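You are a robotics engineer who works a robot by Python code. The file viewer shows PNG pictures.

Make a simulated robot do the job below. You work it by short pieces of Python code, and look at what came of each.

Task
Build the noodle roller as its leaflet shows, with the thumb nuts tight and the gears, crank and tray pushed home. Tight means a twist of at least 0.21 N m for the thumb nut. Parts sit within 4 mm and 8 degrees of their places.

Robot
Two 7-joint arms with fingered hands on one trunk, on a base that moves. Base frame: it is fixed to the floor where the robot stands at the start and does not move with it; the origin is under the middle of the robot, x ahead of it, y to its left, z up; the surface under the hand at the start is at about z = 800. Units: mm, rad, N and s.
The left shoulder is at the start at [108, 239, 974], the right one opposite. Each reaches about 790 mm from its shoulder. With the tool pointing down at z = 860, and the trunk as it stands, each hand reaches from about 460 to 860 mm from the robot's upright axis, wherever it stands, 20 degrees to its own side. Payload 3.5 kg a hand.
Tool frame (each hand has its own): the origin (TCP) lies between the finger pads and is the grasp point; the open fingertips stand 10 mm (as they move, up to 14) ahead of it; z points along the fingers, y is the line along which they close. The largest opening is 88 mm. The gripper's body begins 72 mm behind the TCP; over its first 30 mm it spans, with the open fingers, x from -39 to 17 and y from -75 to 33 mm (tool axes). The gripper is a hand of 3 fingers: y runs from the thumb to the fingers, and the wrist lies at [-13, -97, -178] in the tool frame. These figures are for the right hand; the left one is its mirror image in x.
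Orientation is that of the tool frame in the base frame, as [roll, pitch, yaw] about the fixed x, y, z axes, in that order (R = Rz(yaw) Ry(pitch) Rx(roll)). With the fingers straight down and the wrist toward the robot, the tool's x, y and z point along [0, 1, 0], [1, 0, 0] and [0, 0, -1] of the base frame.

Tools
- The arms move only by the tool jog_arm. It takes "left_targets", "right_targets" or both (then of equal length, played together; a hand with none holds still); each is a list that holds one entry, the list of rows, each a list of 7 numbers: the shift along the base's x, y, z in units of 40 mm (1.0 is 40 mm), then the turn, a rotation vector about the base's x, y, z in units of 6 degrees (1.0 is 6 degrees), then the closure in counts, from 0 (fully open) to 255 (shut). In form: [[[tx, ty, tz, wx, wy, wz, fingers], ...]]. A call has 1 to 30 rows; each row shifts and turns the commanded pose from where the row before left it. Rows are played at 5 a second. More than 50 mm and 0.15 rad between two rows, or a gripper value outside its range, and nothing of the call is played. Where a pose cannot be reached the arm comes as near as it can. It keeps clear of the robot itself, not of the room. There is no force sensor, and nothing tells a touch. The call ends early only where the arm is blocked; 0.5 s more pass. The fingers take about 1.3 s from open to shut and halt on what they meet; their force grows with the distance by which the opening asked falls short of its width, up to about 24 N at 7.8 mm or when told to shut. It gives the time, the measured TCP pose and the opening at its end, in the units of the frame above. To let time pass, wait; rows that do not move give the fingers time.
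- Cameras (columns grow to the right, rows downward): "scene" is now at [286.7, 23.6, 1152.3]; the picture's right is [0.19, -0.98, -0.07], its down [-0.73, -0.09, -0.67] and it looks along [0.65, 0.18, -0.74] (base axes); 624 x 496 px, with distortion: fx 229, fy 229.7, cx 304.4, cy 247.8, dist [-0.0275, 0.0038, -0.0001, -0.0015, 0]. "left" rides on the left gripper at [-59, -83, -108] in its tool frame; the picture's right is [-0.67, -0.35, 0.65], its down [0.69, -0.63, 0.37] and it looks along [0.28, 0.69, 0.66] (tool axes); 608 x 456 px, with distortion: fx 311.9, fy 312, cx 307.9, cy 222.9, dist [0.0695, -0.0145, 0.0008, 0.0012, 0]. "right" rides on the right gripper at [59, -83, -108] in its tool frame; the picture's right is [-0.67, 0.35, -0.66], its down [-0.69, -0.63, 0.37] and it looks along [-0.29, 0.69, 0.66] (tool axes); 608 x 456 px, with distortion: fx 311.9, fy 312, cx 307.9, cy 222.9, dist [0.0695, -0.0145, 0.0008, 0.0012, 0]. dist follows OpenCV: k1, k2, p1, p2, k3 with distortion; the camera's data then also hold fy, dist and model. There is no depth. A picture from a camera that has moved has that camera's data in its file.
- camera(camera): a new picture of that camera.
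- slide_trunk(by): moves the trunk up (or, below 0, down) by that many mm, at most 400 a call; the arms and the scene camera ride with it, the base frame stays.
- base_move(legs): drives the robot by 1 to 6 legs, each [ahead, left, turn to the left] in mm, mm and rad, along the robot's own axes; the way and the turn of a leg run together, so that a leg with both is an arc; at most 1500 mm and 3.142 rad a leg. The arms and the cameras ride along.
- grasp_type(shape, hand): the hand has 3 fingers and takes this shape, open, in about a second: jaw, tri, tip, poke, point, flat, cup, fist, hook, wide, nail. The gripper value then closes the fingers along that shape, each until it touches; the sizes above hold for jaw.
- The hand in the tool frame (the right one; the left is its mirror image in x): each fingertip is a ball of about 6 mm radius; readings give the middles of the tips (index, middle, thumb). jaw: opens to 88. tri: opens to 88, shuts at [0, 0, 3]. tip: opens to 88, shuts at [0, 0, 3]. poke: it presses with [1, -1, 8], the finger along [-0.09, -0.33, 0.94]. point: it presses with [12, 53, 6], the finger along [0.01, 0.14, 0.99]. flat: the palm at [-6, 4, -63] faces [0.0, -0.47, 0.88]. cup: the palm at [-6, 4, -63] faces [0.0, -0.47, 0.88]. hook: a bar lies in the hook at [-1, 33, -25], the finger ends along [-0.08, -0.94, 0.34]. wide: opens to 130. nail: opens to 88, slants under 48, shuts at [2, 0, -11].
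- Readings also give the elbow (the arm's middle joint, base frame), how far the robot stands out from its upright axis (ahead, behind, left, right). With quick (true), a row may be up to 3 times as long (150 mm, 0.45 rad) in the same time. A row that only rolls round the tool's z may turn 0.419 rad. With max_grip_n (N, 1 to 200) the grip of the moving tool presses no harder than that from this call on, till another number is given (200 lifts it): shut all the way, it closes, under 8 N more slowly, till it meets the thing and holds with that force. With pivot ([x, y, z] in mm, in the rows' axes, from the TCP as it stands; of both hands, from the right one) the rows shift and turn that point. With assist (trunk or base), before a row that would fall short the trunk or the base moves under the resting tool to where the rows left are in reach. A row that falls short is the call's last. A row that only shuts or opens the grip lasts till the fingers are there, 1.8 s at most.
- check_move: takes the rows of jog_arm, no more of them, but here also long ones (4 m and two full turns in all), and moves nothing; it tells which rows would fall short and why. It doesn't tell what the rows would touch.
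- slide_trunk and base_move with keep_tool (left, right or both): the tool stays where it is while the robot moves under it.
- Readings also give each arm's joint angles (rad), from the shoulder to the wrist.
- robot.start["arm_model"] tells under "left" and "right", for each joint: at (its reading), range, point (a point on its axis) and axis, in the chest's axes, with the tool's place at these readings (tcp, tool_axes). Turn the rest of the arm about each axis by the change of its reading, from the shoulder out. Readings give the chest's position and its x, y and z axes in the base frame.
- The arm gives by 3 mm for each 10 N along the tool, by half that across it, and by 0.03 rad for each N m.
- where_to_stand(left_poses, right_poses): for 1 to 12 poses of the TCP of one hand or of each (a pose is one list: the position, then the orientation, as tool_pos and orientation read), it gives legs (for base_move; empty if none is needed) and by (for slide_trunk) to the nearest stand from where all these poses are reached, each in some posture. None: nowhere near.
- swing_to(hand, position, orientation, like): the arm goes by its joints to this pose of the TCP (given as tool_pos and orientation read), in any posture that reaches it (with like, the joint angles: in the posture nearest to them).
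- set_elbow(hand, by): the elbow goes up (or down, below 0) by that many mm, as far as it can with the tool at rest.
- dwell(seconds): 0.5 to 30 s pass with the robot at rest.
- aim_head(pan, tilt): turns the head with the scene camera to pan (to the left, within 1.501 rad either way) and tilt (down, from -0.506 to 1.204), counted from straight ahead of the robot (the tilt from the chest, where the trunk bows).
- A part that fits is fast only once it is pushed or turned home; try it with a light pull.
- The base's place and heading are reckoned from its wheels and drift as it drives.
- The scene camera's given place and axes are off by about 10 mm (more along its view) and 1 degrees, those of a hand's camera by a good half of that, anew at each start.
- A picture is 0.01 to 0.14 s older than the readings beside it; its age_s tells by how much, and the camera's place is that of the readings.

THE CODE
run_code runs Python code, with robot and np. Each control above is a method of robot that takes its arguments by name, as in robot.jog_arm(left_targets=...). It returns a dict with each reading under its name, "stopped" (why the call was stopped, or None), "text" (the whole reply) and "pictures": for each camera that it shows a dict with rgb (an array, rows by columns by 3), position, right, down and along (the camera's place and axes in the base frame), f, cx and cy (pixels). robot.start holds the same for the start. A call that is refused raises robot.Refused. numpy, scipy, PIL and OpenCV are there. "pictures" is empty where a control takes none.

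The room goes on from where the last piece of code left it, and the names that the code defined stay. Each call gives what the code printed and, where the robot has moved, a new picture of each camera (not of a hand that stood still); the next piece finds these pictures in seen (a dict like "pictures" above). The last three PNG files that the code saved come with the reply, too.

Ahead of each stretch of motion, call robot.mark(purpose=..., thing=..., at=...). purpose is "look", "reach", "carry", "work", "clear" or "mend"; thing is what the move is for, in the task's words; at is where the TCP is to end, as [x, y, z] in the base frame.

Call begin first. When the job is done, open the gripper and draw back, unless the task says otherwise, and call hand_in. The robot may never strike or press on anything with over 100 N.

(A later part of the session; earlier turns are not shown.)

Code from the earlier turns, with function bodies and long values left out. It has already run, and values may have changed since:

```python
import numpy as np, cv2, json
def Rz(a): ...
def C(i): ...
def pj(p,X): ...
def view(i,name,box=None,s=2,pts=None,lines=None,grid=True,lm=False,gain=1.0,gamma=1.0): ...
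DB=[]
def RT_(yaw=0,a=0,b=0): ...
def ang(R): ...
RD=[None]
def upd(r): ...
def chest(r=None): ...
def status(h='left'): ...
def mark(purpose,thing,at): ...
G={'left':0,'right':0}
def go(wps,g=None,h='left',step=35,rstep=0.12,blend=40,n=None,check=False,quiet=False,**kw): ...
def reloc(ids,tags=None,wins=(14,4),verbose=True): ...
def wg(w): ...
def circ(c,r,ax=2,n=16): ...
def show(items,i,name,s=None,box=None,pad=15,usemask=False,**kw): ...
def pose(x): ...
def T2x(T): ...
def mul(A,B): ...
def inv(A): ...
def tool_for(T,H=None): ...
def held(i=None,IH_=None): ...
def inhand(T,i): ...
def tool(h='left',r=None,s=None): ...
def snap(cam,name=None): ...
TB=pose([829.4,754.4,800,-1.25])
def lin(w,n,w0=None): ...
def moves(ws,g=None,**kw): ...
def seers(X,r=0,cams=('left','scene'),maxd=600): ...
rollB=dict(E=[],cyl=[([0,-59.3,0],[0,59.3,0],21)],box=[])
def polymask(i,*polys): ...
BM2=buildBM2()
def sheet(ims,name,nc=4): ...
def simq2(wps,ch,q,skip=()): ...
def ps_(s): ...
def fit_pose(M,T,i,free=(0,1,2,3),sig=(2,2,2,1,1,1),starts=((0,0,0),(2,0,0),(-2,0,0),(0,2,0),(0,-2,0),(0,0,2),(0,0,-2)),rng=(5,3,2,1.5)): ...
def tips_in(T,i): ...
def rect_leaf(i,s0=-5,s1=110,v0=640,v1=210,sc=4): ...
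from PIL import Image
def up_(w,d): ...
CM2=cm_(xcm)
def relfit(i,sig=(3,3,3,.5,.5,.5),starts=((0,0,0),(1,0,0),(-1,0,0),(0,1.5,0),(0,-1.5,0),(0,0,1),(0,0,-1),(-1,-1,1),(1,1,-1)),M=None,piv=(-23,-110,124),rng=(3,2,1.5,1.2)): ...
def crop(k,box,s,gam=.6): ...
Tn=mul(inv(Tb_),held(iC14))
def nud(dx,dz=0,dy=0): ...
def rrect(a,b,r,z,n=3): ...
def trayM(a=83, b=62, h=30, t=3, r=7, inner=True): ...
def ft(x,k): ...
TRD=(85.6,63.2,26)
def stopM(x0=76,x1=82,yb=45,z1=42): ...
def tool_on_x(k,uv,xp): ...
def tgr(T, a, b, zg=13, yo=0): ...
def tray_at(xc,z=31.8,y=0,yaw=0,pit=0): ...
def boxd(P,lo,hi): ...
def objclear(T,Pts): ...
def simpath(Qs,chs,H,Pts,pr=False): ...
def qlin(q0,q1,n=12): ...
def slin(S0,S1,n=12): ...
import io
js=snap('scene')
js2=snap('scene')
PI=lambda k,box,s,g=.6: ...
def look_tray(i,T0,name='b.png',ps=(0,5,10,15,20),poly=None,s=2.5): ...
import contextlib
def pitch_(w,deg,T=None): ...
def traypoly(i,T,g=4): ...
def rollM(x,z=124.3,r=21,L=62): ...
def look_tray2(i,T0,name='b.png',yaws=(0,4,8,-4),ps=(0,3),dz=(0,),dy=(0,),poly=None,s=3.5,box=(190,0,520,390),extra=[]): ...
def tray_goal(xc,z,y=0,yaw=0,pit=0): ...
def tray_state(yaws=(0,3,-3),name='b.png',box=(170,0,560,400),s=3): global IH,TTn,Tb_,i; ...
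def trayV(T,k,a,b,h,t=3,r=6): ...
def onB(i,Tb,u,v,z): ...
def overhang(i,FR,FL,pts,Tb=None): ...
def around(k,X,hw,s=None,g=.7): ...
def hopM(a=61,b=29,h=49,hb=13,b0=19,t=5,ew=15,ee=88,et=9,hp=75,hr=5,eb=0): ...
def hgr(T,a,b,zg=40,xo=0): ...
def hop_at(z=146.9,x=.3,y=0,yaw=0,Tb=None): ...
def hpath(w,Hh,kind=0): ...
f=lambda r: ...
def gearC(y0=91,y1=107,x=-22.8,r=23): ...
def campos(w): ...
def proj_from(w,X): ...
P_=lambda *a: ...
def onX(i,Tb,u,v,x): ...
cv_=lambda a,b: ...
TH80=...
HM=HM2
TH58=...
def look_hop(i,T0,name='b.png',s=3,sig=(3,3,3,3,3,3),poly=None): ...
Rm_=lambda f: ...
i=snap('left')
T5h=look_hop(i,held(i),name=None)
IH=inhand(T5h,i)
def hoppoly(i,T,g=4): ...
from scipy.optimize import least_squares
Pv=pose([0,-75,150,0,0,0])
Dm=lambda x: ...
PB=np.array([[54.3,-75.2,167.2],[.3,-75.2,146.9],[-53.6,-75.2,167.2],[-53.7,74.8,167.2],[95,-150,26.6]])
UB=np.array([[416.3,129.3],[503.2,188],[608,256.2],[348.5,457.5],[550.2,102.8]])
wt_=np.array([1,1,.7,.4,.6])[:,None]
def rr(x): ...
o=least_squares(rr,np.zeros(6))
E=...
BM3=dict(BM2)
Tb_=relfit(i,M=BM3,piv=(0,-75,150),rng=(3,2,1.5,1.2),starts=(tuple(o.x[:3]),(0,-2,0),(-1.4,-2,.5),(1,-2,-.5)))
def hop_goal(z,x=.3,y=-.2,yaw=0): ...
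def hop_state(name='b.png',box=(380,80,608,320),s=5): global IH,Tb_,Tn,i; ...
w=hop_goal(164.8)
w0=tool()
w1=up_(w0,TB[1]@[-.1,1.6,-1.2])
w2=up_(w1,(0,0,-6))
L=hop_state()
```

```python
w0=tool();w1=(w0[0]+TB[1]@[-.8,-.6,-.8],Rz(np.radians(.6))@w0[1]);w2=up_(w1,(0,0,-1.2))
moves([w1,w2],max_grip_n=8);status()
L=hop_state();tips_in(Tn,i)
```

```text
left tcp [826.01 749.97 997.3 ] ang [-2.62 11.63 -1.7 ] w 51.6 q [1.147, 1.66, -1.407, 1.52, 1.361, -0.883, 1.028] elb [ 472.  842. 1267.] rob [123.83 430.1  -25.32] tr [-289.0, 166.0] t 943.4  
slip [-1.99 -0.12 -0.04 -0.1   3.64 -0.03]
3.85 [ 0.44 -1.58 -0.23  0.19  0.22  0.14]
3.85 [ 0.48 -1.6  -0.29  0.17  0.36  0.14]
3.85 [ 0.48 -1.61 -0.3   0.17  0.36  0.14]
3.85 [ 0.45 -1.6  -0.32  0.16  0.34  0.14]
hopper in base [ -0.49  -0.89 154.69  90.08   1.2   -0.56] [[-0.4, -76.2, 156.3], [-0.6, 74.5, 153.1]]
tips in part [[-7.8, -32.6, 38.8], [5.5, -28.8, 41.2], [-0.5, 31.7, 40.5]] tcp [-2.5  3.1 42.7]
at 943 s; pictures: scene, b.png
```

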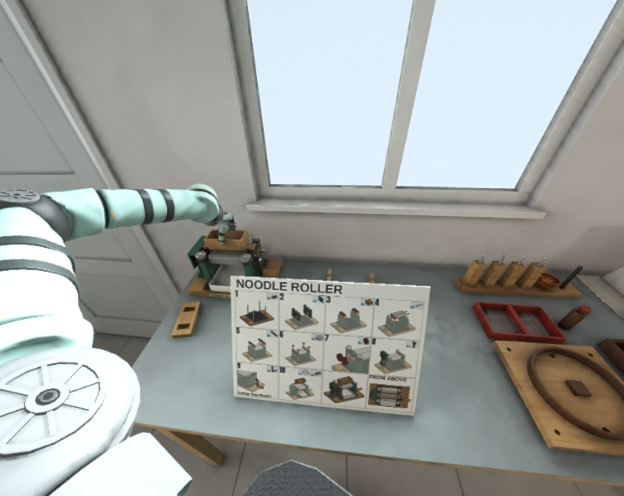

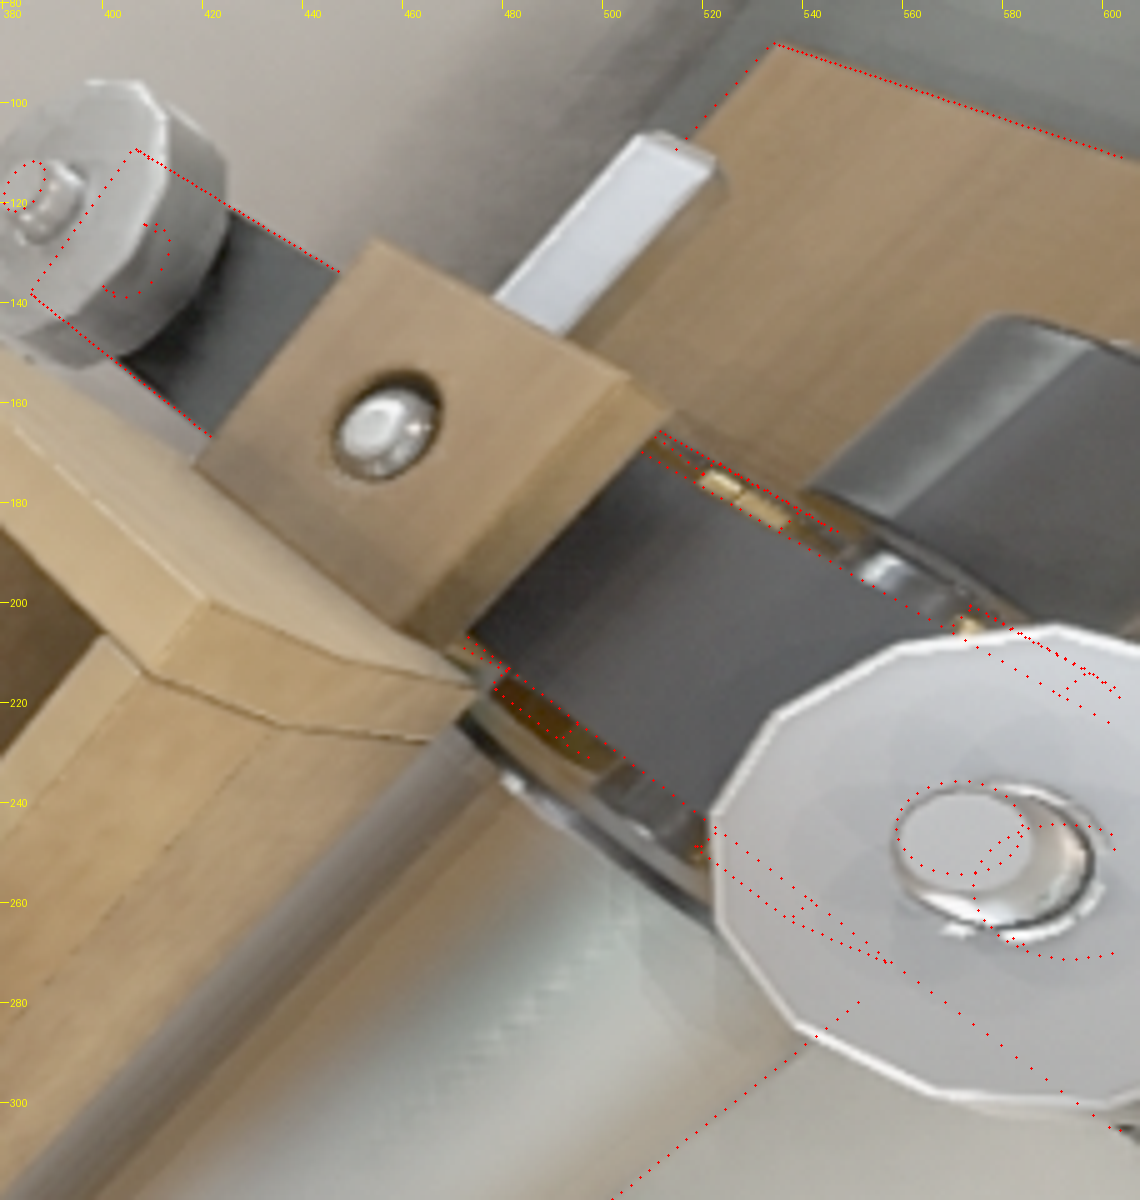

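```python
w0=tool();w1=up_(w0,TB[1]@[.4,.4,-8.3])
moves(lin(w1,4));status()
L=hop_state();tips_in(Tn,i)
```

```text
left tcp [826.95 750.08 991.3 ] ang [-2.62 11.57 -1.92] w 51.0 q [1.199, 1.656, -1.485, 1.511, 1.353, -0.85, 1.033] elb [ 475.  839. 1268.] rob [123.73 430.12 -25.32] tr [-289.0, 166.0] t 944.5  
slip [ 0.65  0.19  0.03 -0.08 -0.5   0.1 ]
3.94 [-0.85 -2.37 -0.14 -0.06  0.08  0.2 ]
3.89 [-0.65 -2.56  0.26  0.21 -0.24  0.23]
3.88 [-0.51 -2.59  0.33  0.27 -0.14  0.21]
3.88 [-0.59 -2.6   0.34  0.27 -0.28  0.24]
hopper in base [  0.5   -0.01 148.24  90.23   0.74  -0.31] [[0.8, -75.4, 149.2], [0.2, 75.3, 147.3]]
tips in part [[-8.0, -32.7, 38.9], [5.3, -29.0, 41.2], [-0.3, 30.0, 40.0]] tcp [-2.8  3.  42.7]
at 945 s; pictures: scene, left, b.png
```

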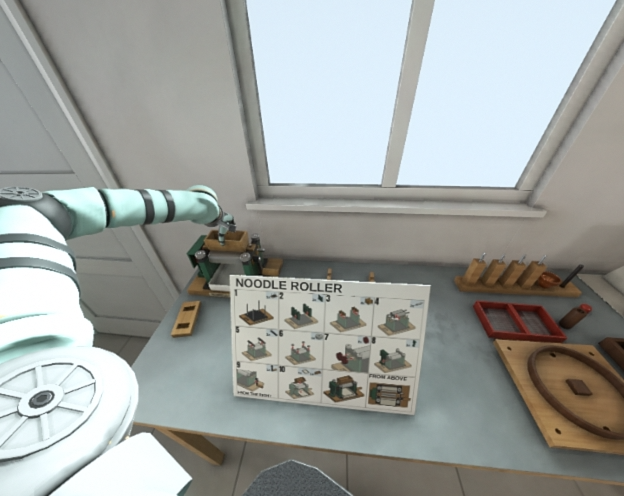

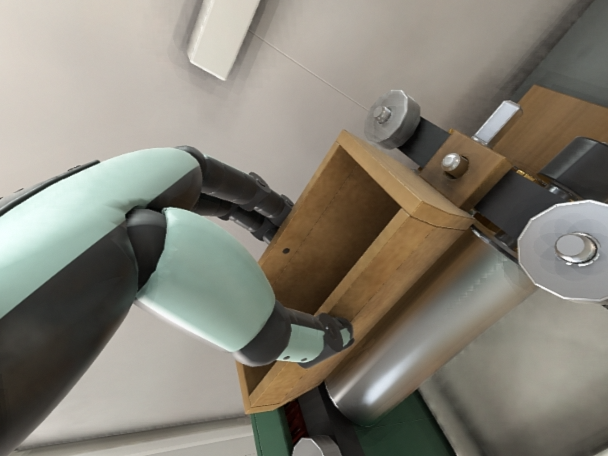

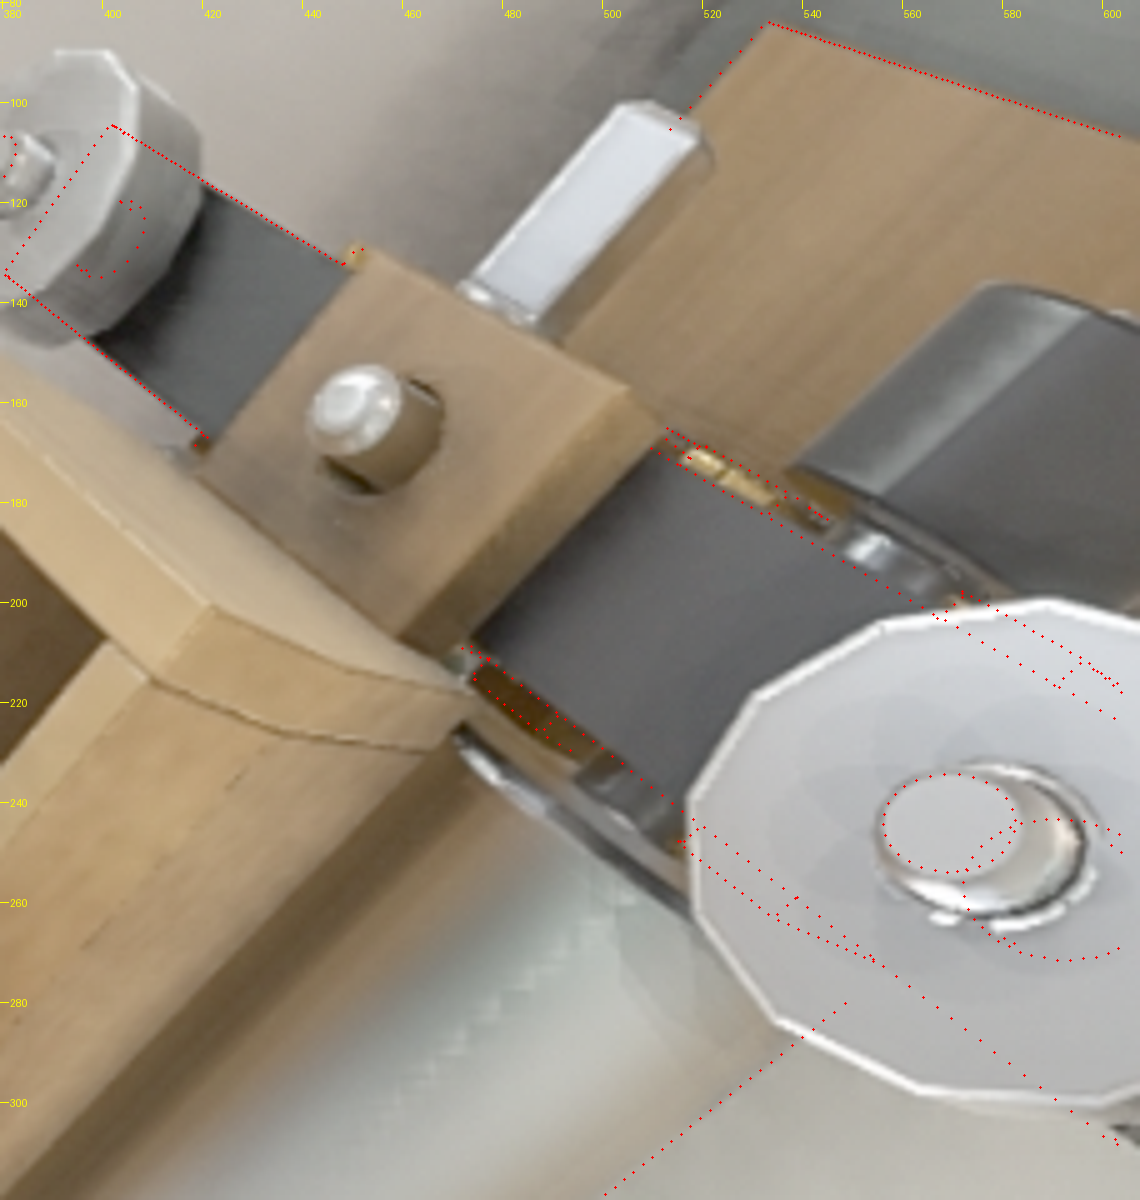

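```python
moves([up_(tool(),(0,0,-1.4))])
mark('clear','hopper',tool()[0]+[-10,0,60])
r=upd(robot.jog_arm(left_targets=[[[0,0,0,0,0,0,wg(78)]]*2]));G['left']=wg(78);status()
TH58_=TH58;TH58=TH80
L=hop_state();tips_in(Tn,i);iHd=i
```

```text
left tcp [827.62 749.84 987.8 ] ang [-2.67 11.69 -1.7 ] w 77.7 q [1.194, 1.655, -1.485, 1.511, 1.347, -0.846, 1.038] elb [ 475.  839. 1268.] rob [123.73 430.12 -25.32] tr [-289.0, 166.0] t 946.4  
slip [-0.3   0.32  2.56 -0.19 -0.22  0.55]
4.1 [ 0.05 -2.53 -0.37  0.24 -0.11  0.29]
4.09 [ 0.05 -2.53 -0.38  0.23 -0.1   0.3 ]
4.09 [ 0.04 -2.52 -0.39  0.21 -0.07  0.29]
4.09 [ 0.05 -2.53 -0.37  0.24 -0.1   0.29]
hopper in base [  0.04   0.46 147.45  89.71   0.58   0.55] [[-0.3, -74.9, 148.2], [0.4, 75.8, 146.7]]
tips in part [[-7.6, -41.7, 37.4], [5.8, -42.2, 40.8], [-0.8, 48.7, 36.7]] tcp [-2.3  3.  40.1]
at 946 s; pictures: scene, left, b.png
```

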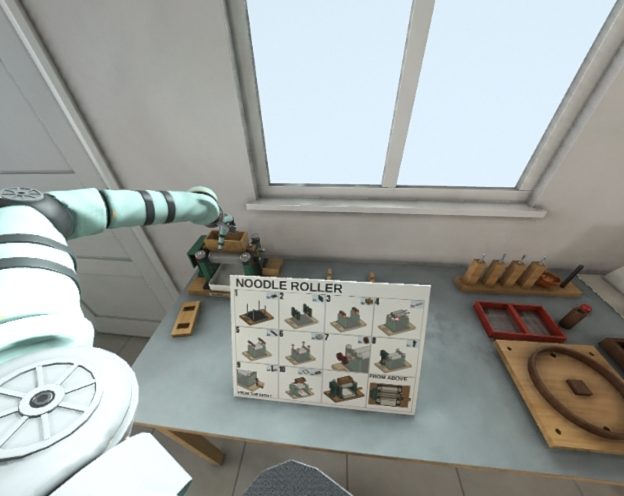

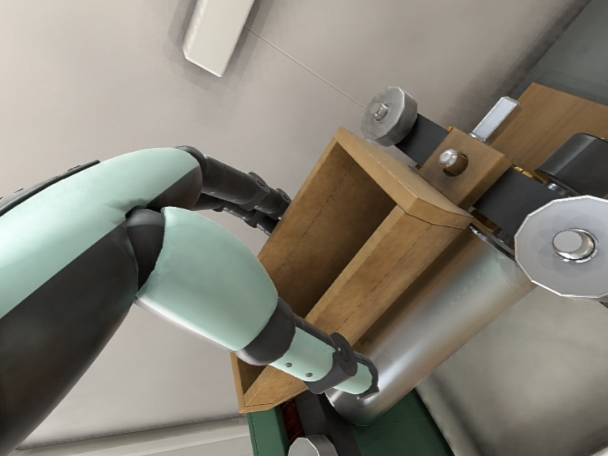

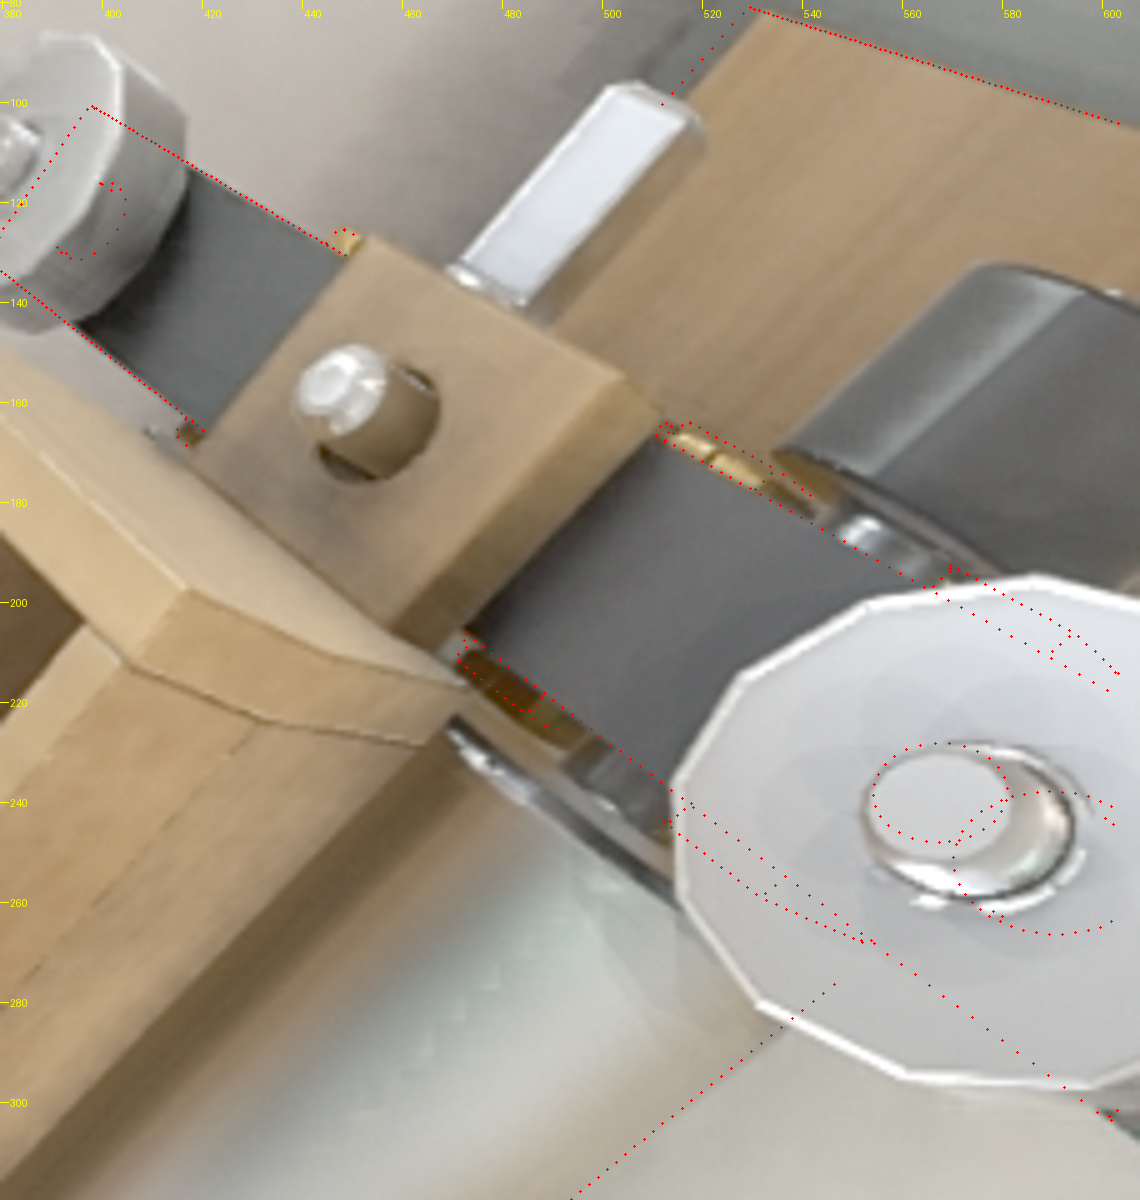

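```python
q_=np.array(RD[0]['left_joint angles']);w0=tool();c2=chest()
KP=np.array([TB[0]+TB[1]@p for p in ([-23,-100,124],[-23,-160,57],[0,0,170],[0,75,160],[-92,0,45],[54,-75,160],[-54,75,160])])
mk=np.zeros((456,608),np.uint8);cv2.fillPoly(mk,[np.array(TH80,np.int32)],255)
for P,yaw,a_,b_ in (((760,715,1090),-5,10,-2),((740,700,1080),-5,10,-5),((730,690,1070),0,10,-5),((720,700,1100),-5,10,0),((740,680,1070),5,10,-5)):
    w=(P_(*P),RT_(yaw,a_,b_));s=simq2([up_(w0,(-3,0,45)),w],c2,q_);U=proj_from(w,KP);ok=[bool(0<=u[0]<600 and 0<=u[1]<450 and mk[int(u[1]),int(u[0])]==0) for u in U]
    print(P,yaw,ps_(s),round(max(q[5] for q in s['Q']),2),(TB[1].T@(campos(w)-TB[0])).round(),ok)
```

```text
(760, 715, 1090) -5 err 0.0 mar 0.65 j4 tv 0.4 {'asm': 40} q [1.36, 1.89, -1.39, 1.86, 1.53, -1.12, 1.1] elb [421.0, 865.0, 1309.0] -0.86 [-160. -110.  381.] [True, True, True, False, True, True, False]
(740, 700, 1080) -5 err 0.1 mar 0.51 j4 tv 0.6 {'asm': 39} q [1.33, 1.93, -1.4, 2.0, 1.39, -1.09, 1.25] elb [410.0, 871.0, 1312.0] -0.86 [-185. -124.  366.] [True, True, True, False, True, True, False]
(730, 690, 1070) 0 err 0.0 mar 0.45 j4 tv 0.6 {'asm': 40} q [1.33, 1.9, -1.41, 2.06, 1.35, -1.21, 1.46] elb [418.0, 867.0, 1309.0] -0.86 [-189. -143.  356.] [True, True, True, False, True, True, False]
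(720, 700, 1100) -5 err 0.0 mar 0.5 j4 tv 0.6 {'asm': 40} q [1.39, 1.95, -1.37, 2.01, 1.59, -1.24, 1.2] elb [403.0, 873.0, 1316.0] -0.86 [-196. -127.  394.] [True, True, True, True, True, True, False]
(740, 680, 1070) 5 err 0.0 mar 0.49 j4 tv 0.7 {'asm': 40} q [1.36, 1.82, -1.41, 2.02, 1.38, -1.34, 1.58] elb [437.0, 857.0, 1303.0] -0.86 [-171. -160.  356.] [True, True, True, False, True, True, False]
at 946 s; pictures: none, as the robot has not moved
```

```python
w=(P_(718,700,1100),RT_(-5,10,0));mark('clear','hopper',w[0])
go([up_(w0,(-3,0,45)),w],g=wg(80),step=25)
i=snap('left');j=snap('scene');iF=i
Image.fromarray(crop(i,(280,60,608,456),3.5,.65)).save('a.png')
Image.fromarray(crop(j,(165,205,305,315),9,.65)).save('b.png')
```

```text
left tcp [ 716.47  700.83 1099.6 ] ang [-4.51  9.97 -0.32] w 80.1 q [1.349, 1.97, -1.332, 2.044, 1.576, -1.244, 1.232] elb [ 401.  875. 1321.] rob [123.73 430.12 -25.32] tr [-289.0, 166.0] t 948.7
at 949 s; pictures: scene, left, a.png, b.png
```

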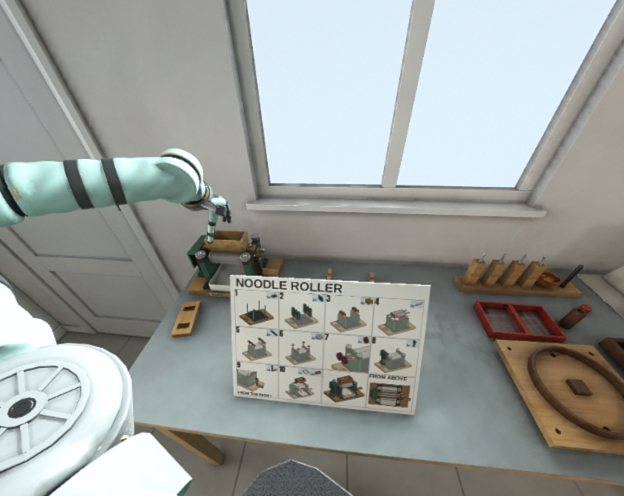

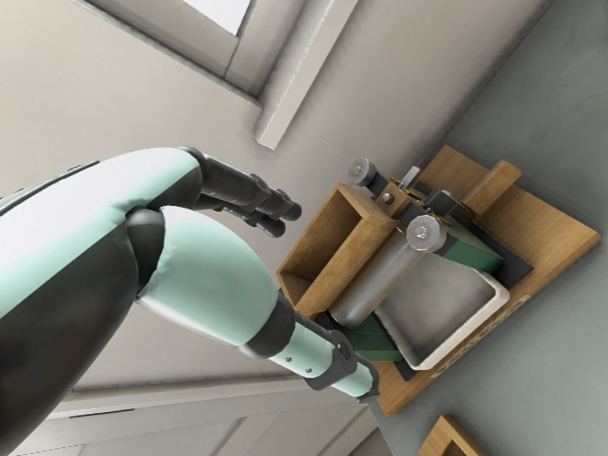

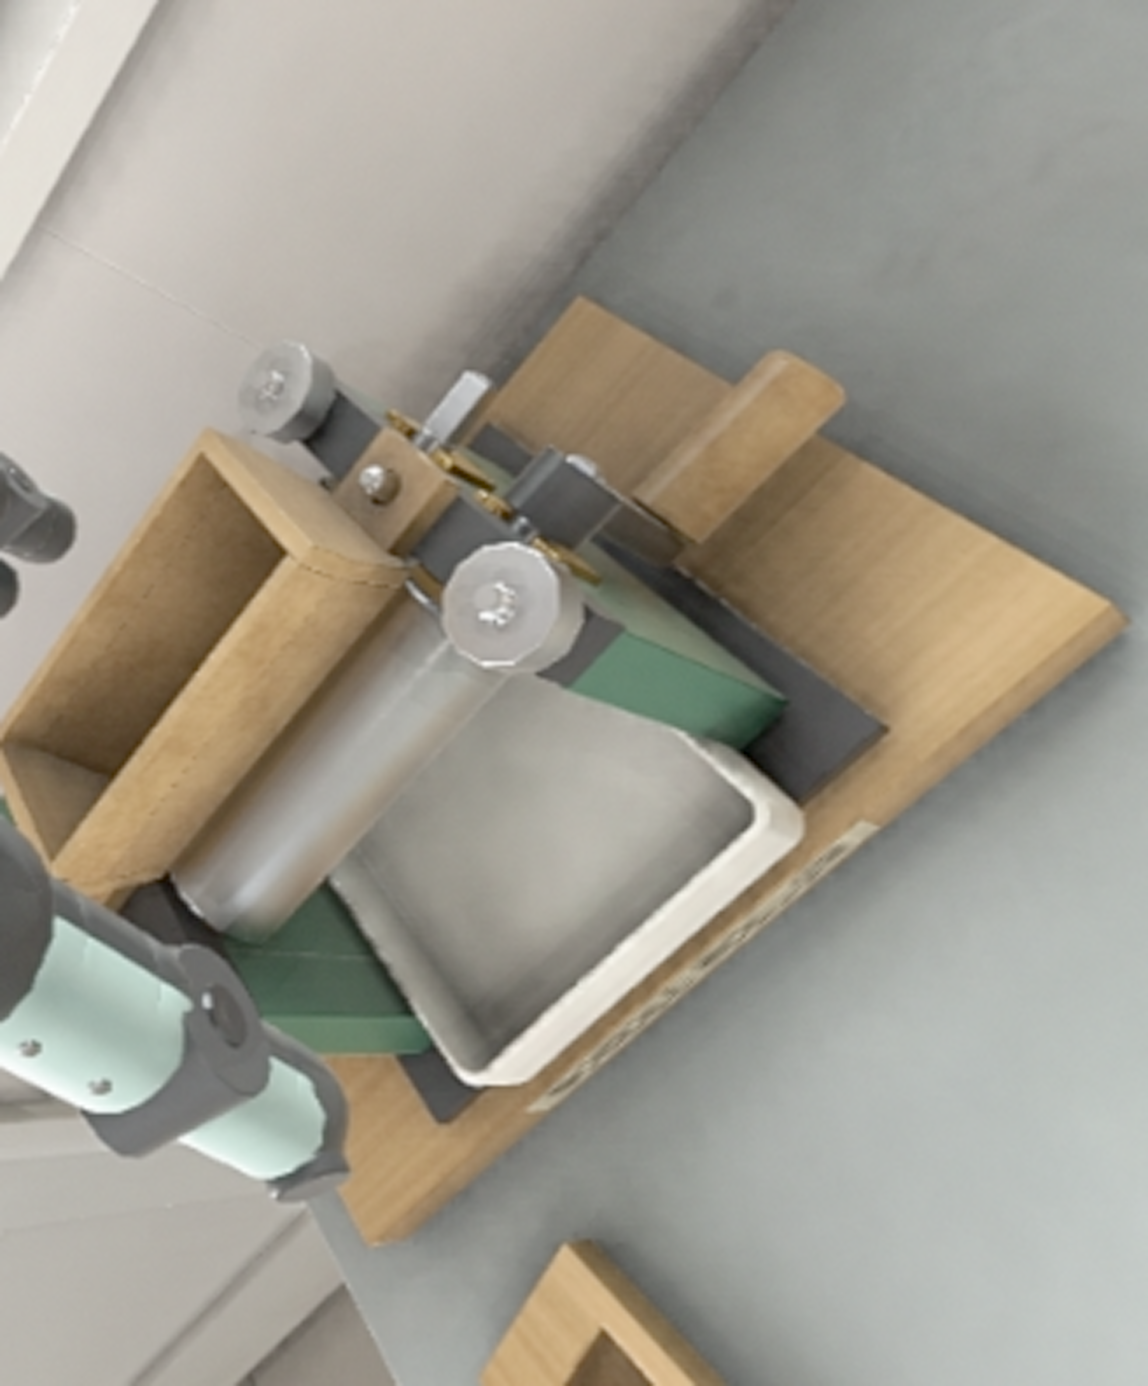

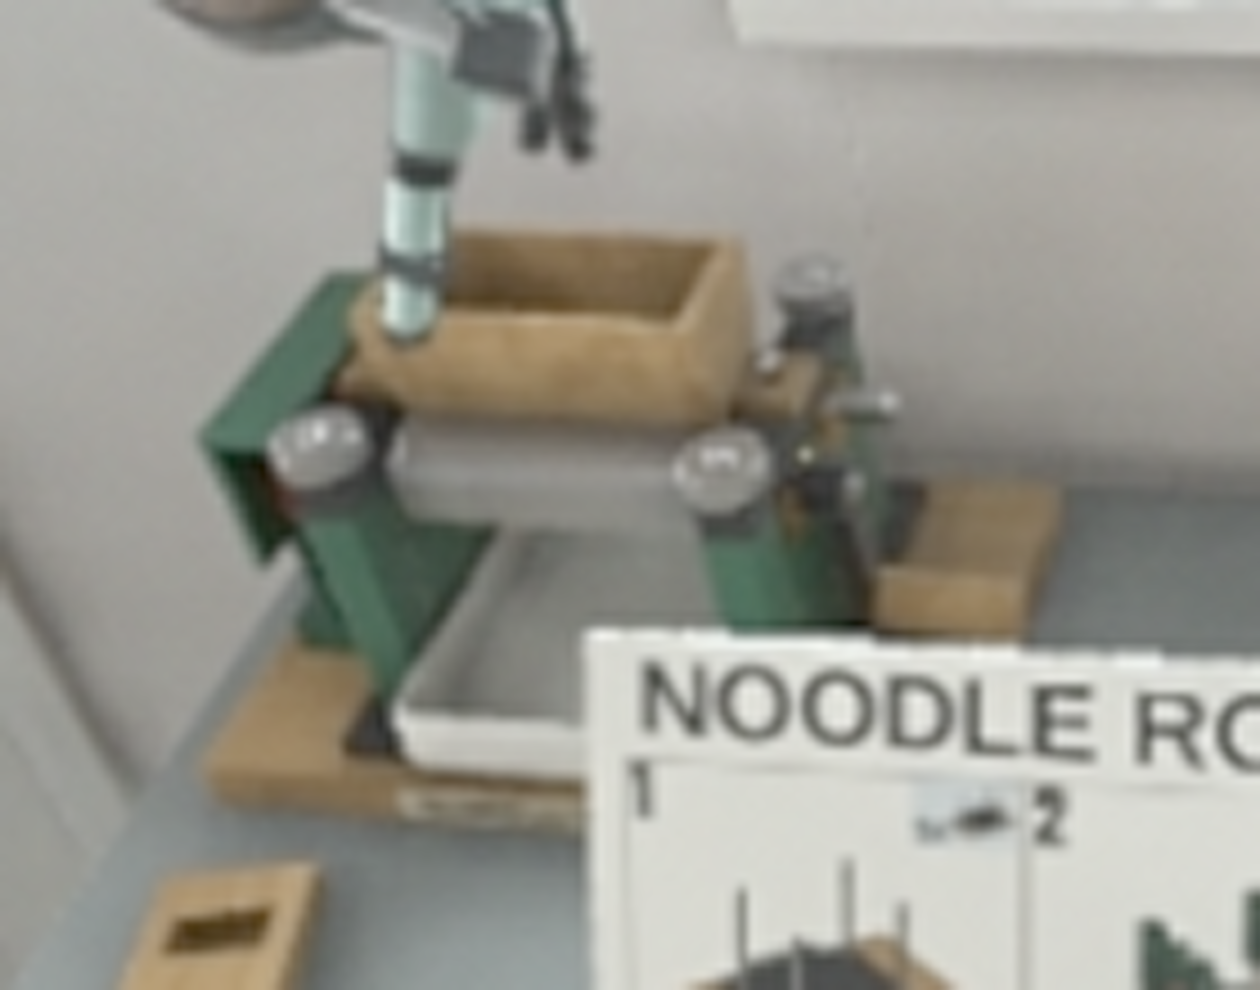

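```python
Th=hop_at(146.9);Tt0=mul(TB,pose([-6.1,-2,31.8,0,0,0]))
polymask(i,TH80,*hoppoly(i,Th,2),traypoly(i,Tt0,1))
Tb_=relfit(i,M=BM3,piv=(-20,-60,100),rng=(5,3,2,1.5,1.2),starts=((0,-2,0),(0,0,0),(2,-2,0),(-2,-2,0),(0,-2,2),(0,-2,-2)))
polymask(i,TH80)
Th=fit_pose(HM,hop_at(146.9,Tb=Tb_),i,free=(0,1,2,3,4,5),sig=(2,2,2,2,2,2),rng=(3,2,1.5));print('hopper',T2x(mul(inv(Tb_),Th)).round(2))
Tc=mul(Tb_,pose([-23.2,-88.3,124.3,0,84.8,0]))
try:
    Tc=fit_pose(CM2,Tc,i,free=(0,1,2,4),sig=(2,3,2,2,6,2),rng=(3,2,1.5));Lc=mul(inv(Tb_),Tc);print('crank hub',Lc[0].round(2),'angle',np.degrees(np.arctan2(-Lc[1][2,0],Lc[1][0,0])).round(1))
except Exception as e: print(e)
Tt=mul(Tb_,pose([-6.1,-2,31.8,0,0,0]));Mt=trayV(Tt,i,*TRD,2.6,8);Mt['E']=[e for e in Mt['E'] if e[:,0].max()<-60]
Tt=fit_pose(Mt,Tt,i,free=(0,1,3),sig=(3,2,2,2,1,1),rng=(3,2,1.5));print('tray',T2x(mul(inv(Tb_),Tt)).round(2))
show([(HM,Th),(CM2,Tc),(Mt,Tt),(rollB,mul(Tb_,pose([-22.8,0,124.3,0,0,0])))],i,'a.png',s=4.5,box=(270,135,560,390),gamma=.65)
best_=[k for k in seers([470,300,855],cams=('left','scene'),maxd=480)] if False else None
```

```text
4.93 [-0.21 -2.13  1.29 -0.17  0.39  0.02]
4.93 [-0.21 -2.12  1.3  -0.17  0.4   0.02]
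4.93 [-0.21 -2.13  1.34 -0.17  0.41  0.02]
4.93 [-0.2  -2.12  1.28 -0.17  0.39  0.02]
fit [ 0.03 -0.37  0.09  0.42  0.01 -0.05] [6.05, 6.05, 6.05, 6.05, 6.05, 6.05, 6.05]
hopper [  0.67   0.03 146.99  90.42   0.01  -0.05]
fit [ 0.04 -0.82  1.09 -1.29] [4.03, 3.98, 3.95, 3.95, 3.95, 3.94, 3.74]
crank hub [-22.11 -89.12 124.36] angle 83.5
fit [-0.63  1.42  0.09] [11.22, 11.22, 11.22, 11.22, 11.22, 11.22, 11.22]
tray [-6.73 -0.58 31.8   0.09  0.    0.  ]
at 949 s; pictures: a.png
```

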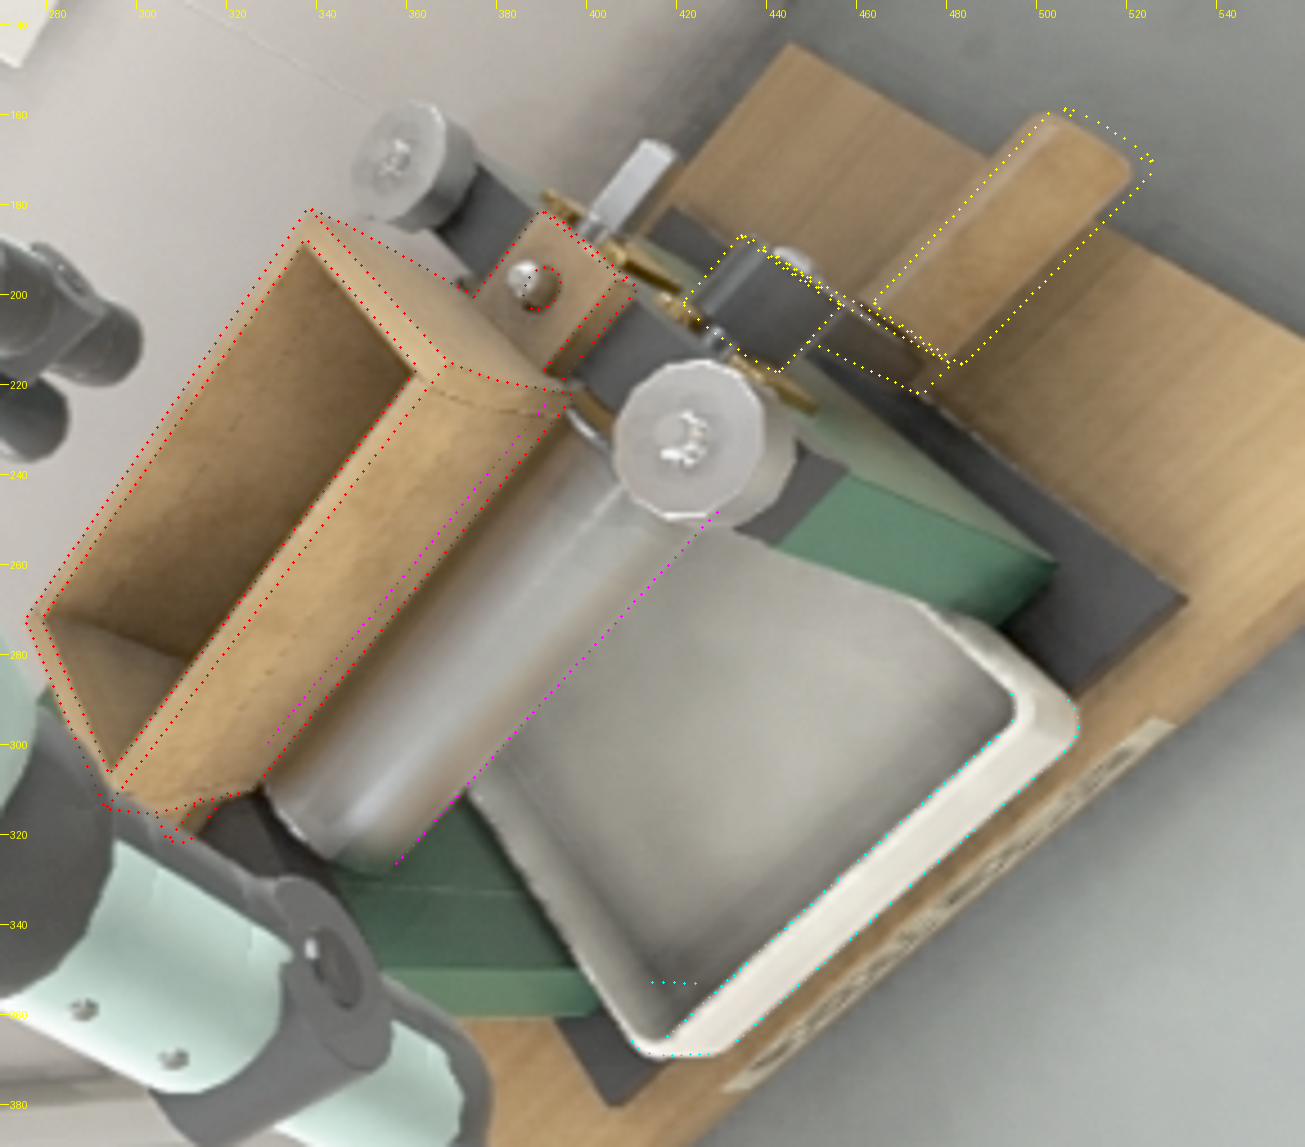

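```python
def ortho(k,z=812,u=(360,975),v=(-750,950),sc=.8):
    uu=np.arange(u[1],u[0],-1/sc);vv=np.arange(v[1],v[0],-1/sc);U_,V_=np.meshgrid(uu,vv,indexing='ij')
    X=np.stack([U_,V_,0*U_+z],-1);Up=pj(C(k),X.reshape(-1,3)).reshape(*U_.shape,2).astype(np.float32)
    return Image.fromarray(cv2.remap(DB[k]['rgb'],Up[...,0],Up[...,1],cv2.INTER_CUBIC))
reloc([j],wins=(8,4),verbose=False)
sheet([ortho(0),ortho(js),ortho(j)],'b.png',1)
cand=[]
for k in range(len(DB)):
    p=C(k);X=np.array([[465,260,850],[465,350,850.]]);U=pj(p,X);H,W=DB[k]['rgb'].shape[:2]
    if (U>10).all() and (U[:,0]<W-10).all() and (U[:,1]<H-10).all() and p['position'][0]<440: cand.append((np.linalg.norm(U[0]-U[1]),k))
cand.sort(reverse=True);print(cand[:6])
sheet([Image.fromarray(rect_leaf(k,0,95,540,210,4)) for _,k in cand[:3]],'c.png',1)
```

```text
[(np.float64(97.23902659067375), 1), (np.float64(78.43033431910919), 96), (np.float64(78.41186323437461), 102), (np.float64(74.4666391607251), 86), (np.float64(73.57907435869666), 57), (np.float64(73.55535107698842), 59)]
at 949 s; pictures: b.png, c.png
```

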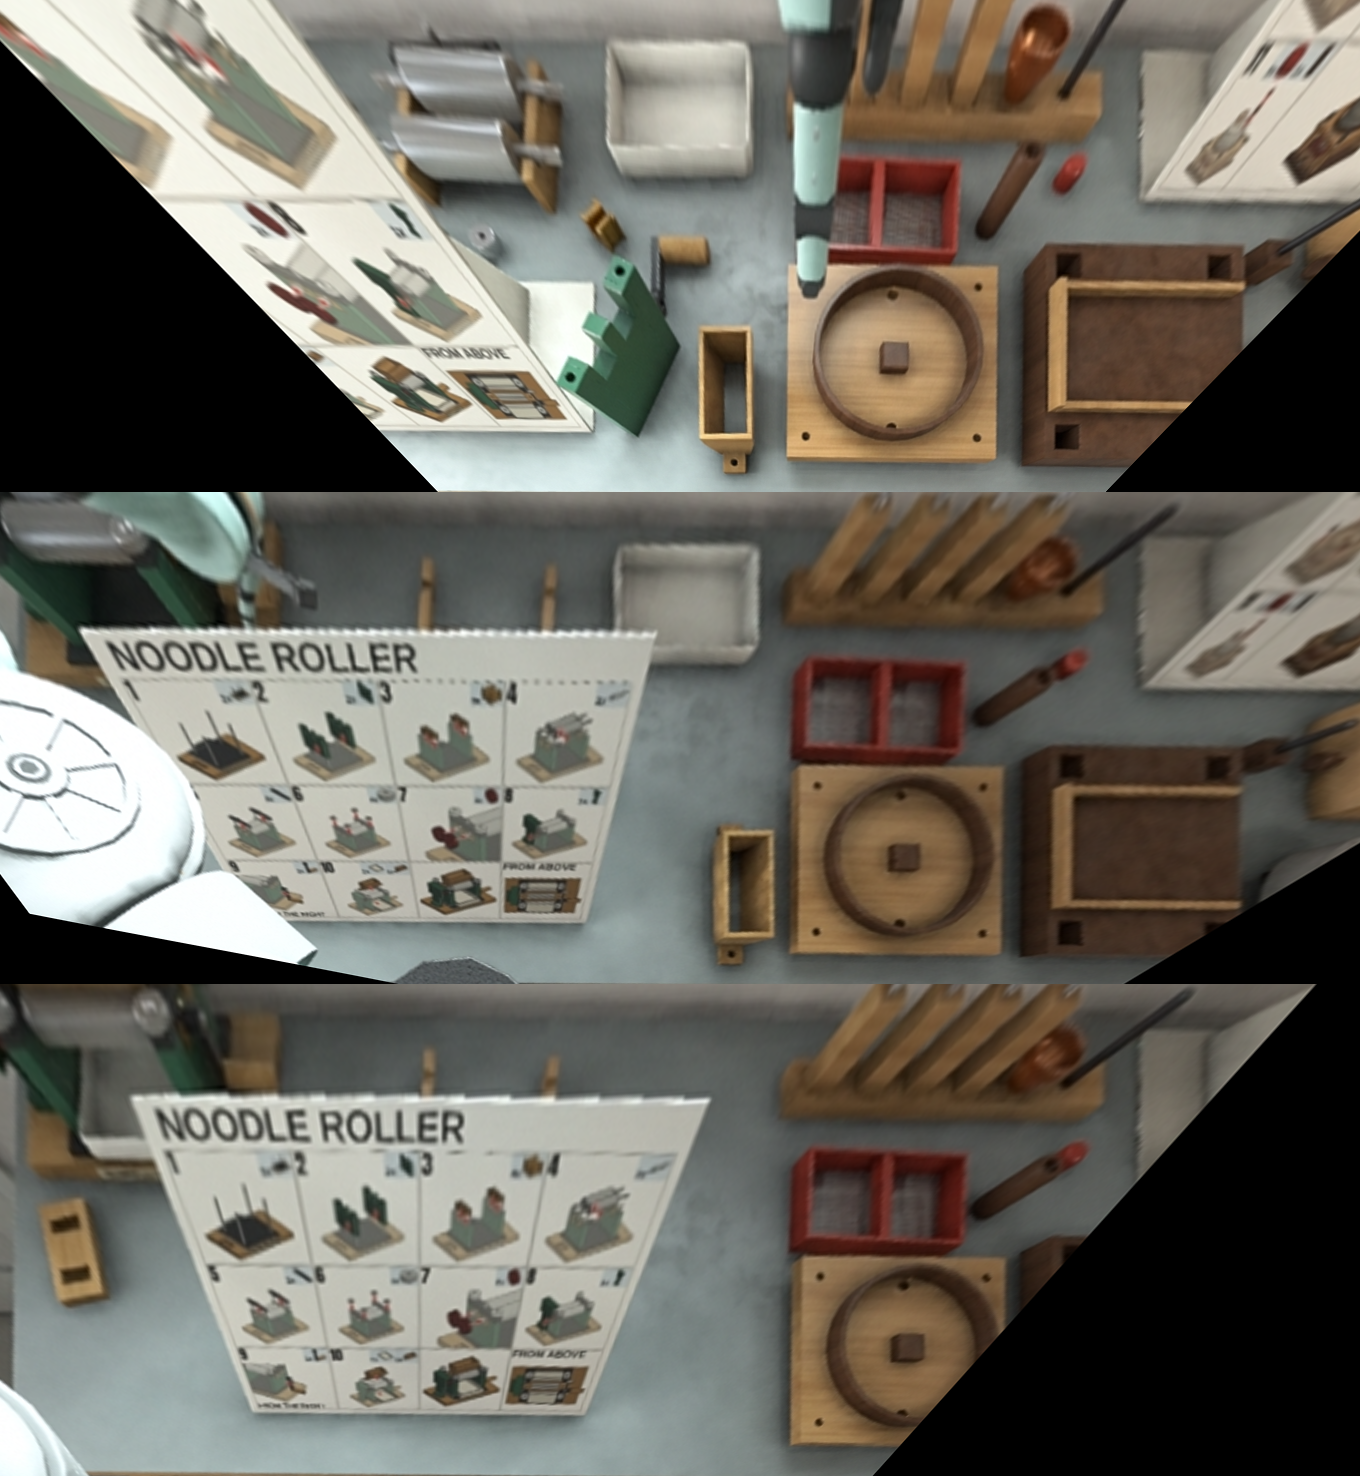

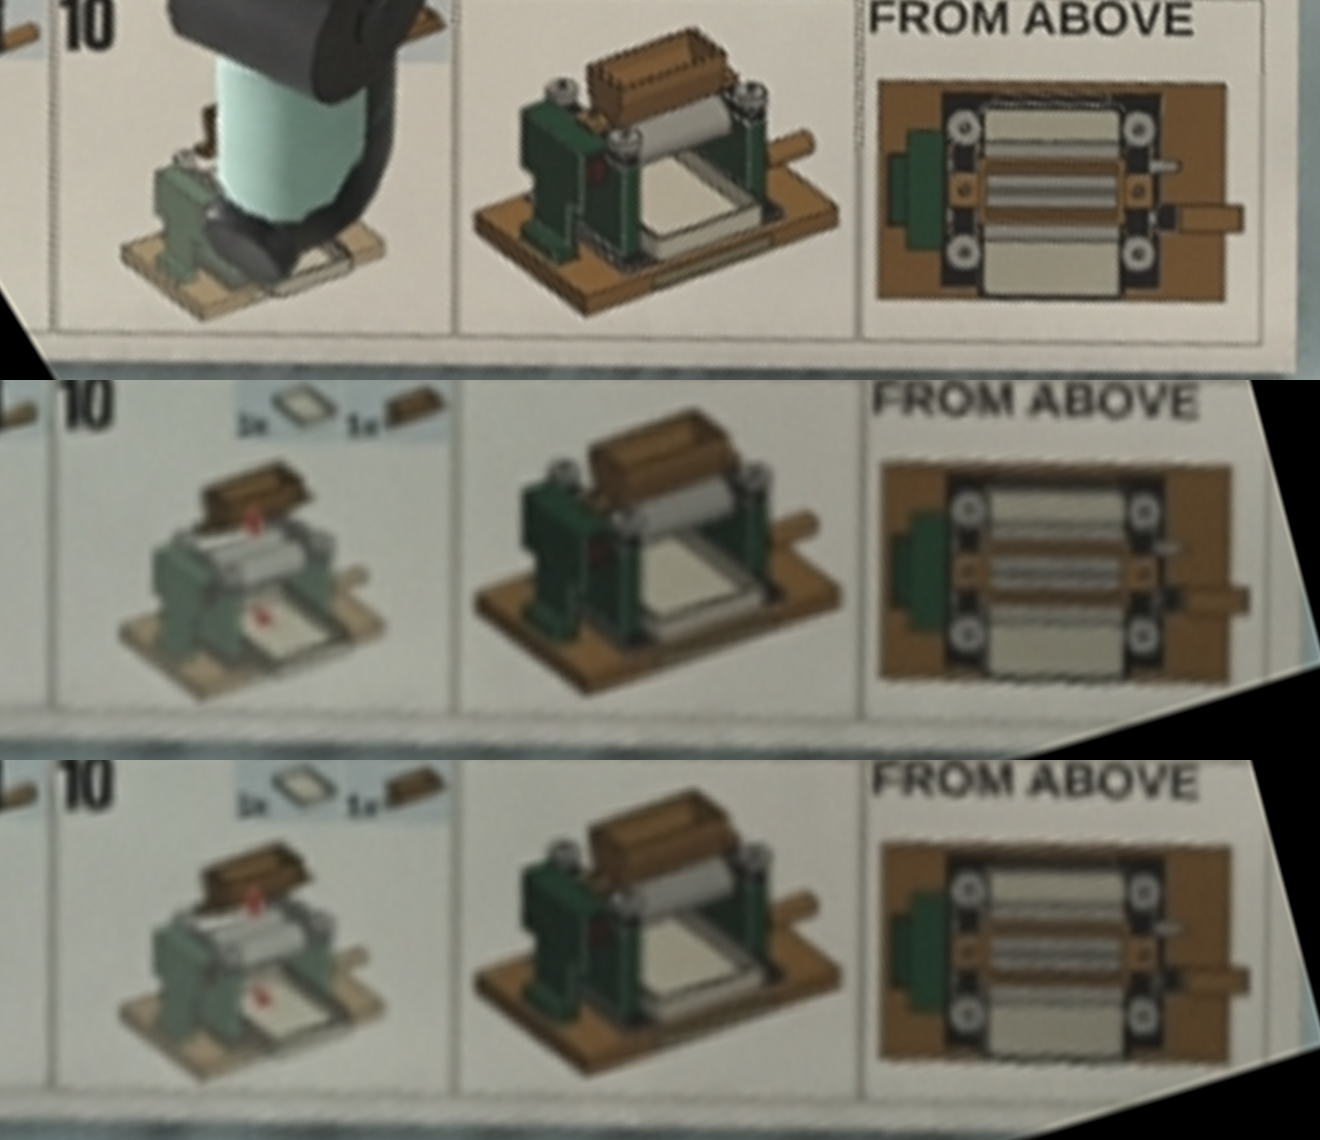

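```python
print(CM2['cyl'],len(CM2['E']))
view(iF,'a.png',box=(410,150,535,235),s=11,gamma=.6)
view(js2,'b.png',box=(160,275,210,320),s=20,gamma=.6)
```

```text
[([0, np.float64(-17.74904531553929), 0], [0, -0.05, 0], np.float64(11.98002759340772)), ([np.float64(67.69341164958821), np.float64(-73.23211974887141), 0], [np.float64(67.69341164958821), np.float64(-18.90867654769493), 0], np.float64(11.918985386123527))] 96
at 949 s; pictures: a.png, b.png
```

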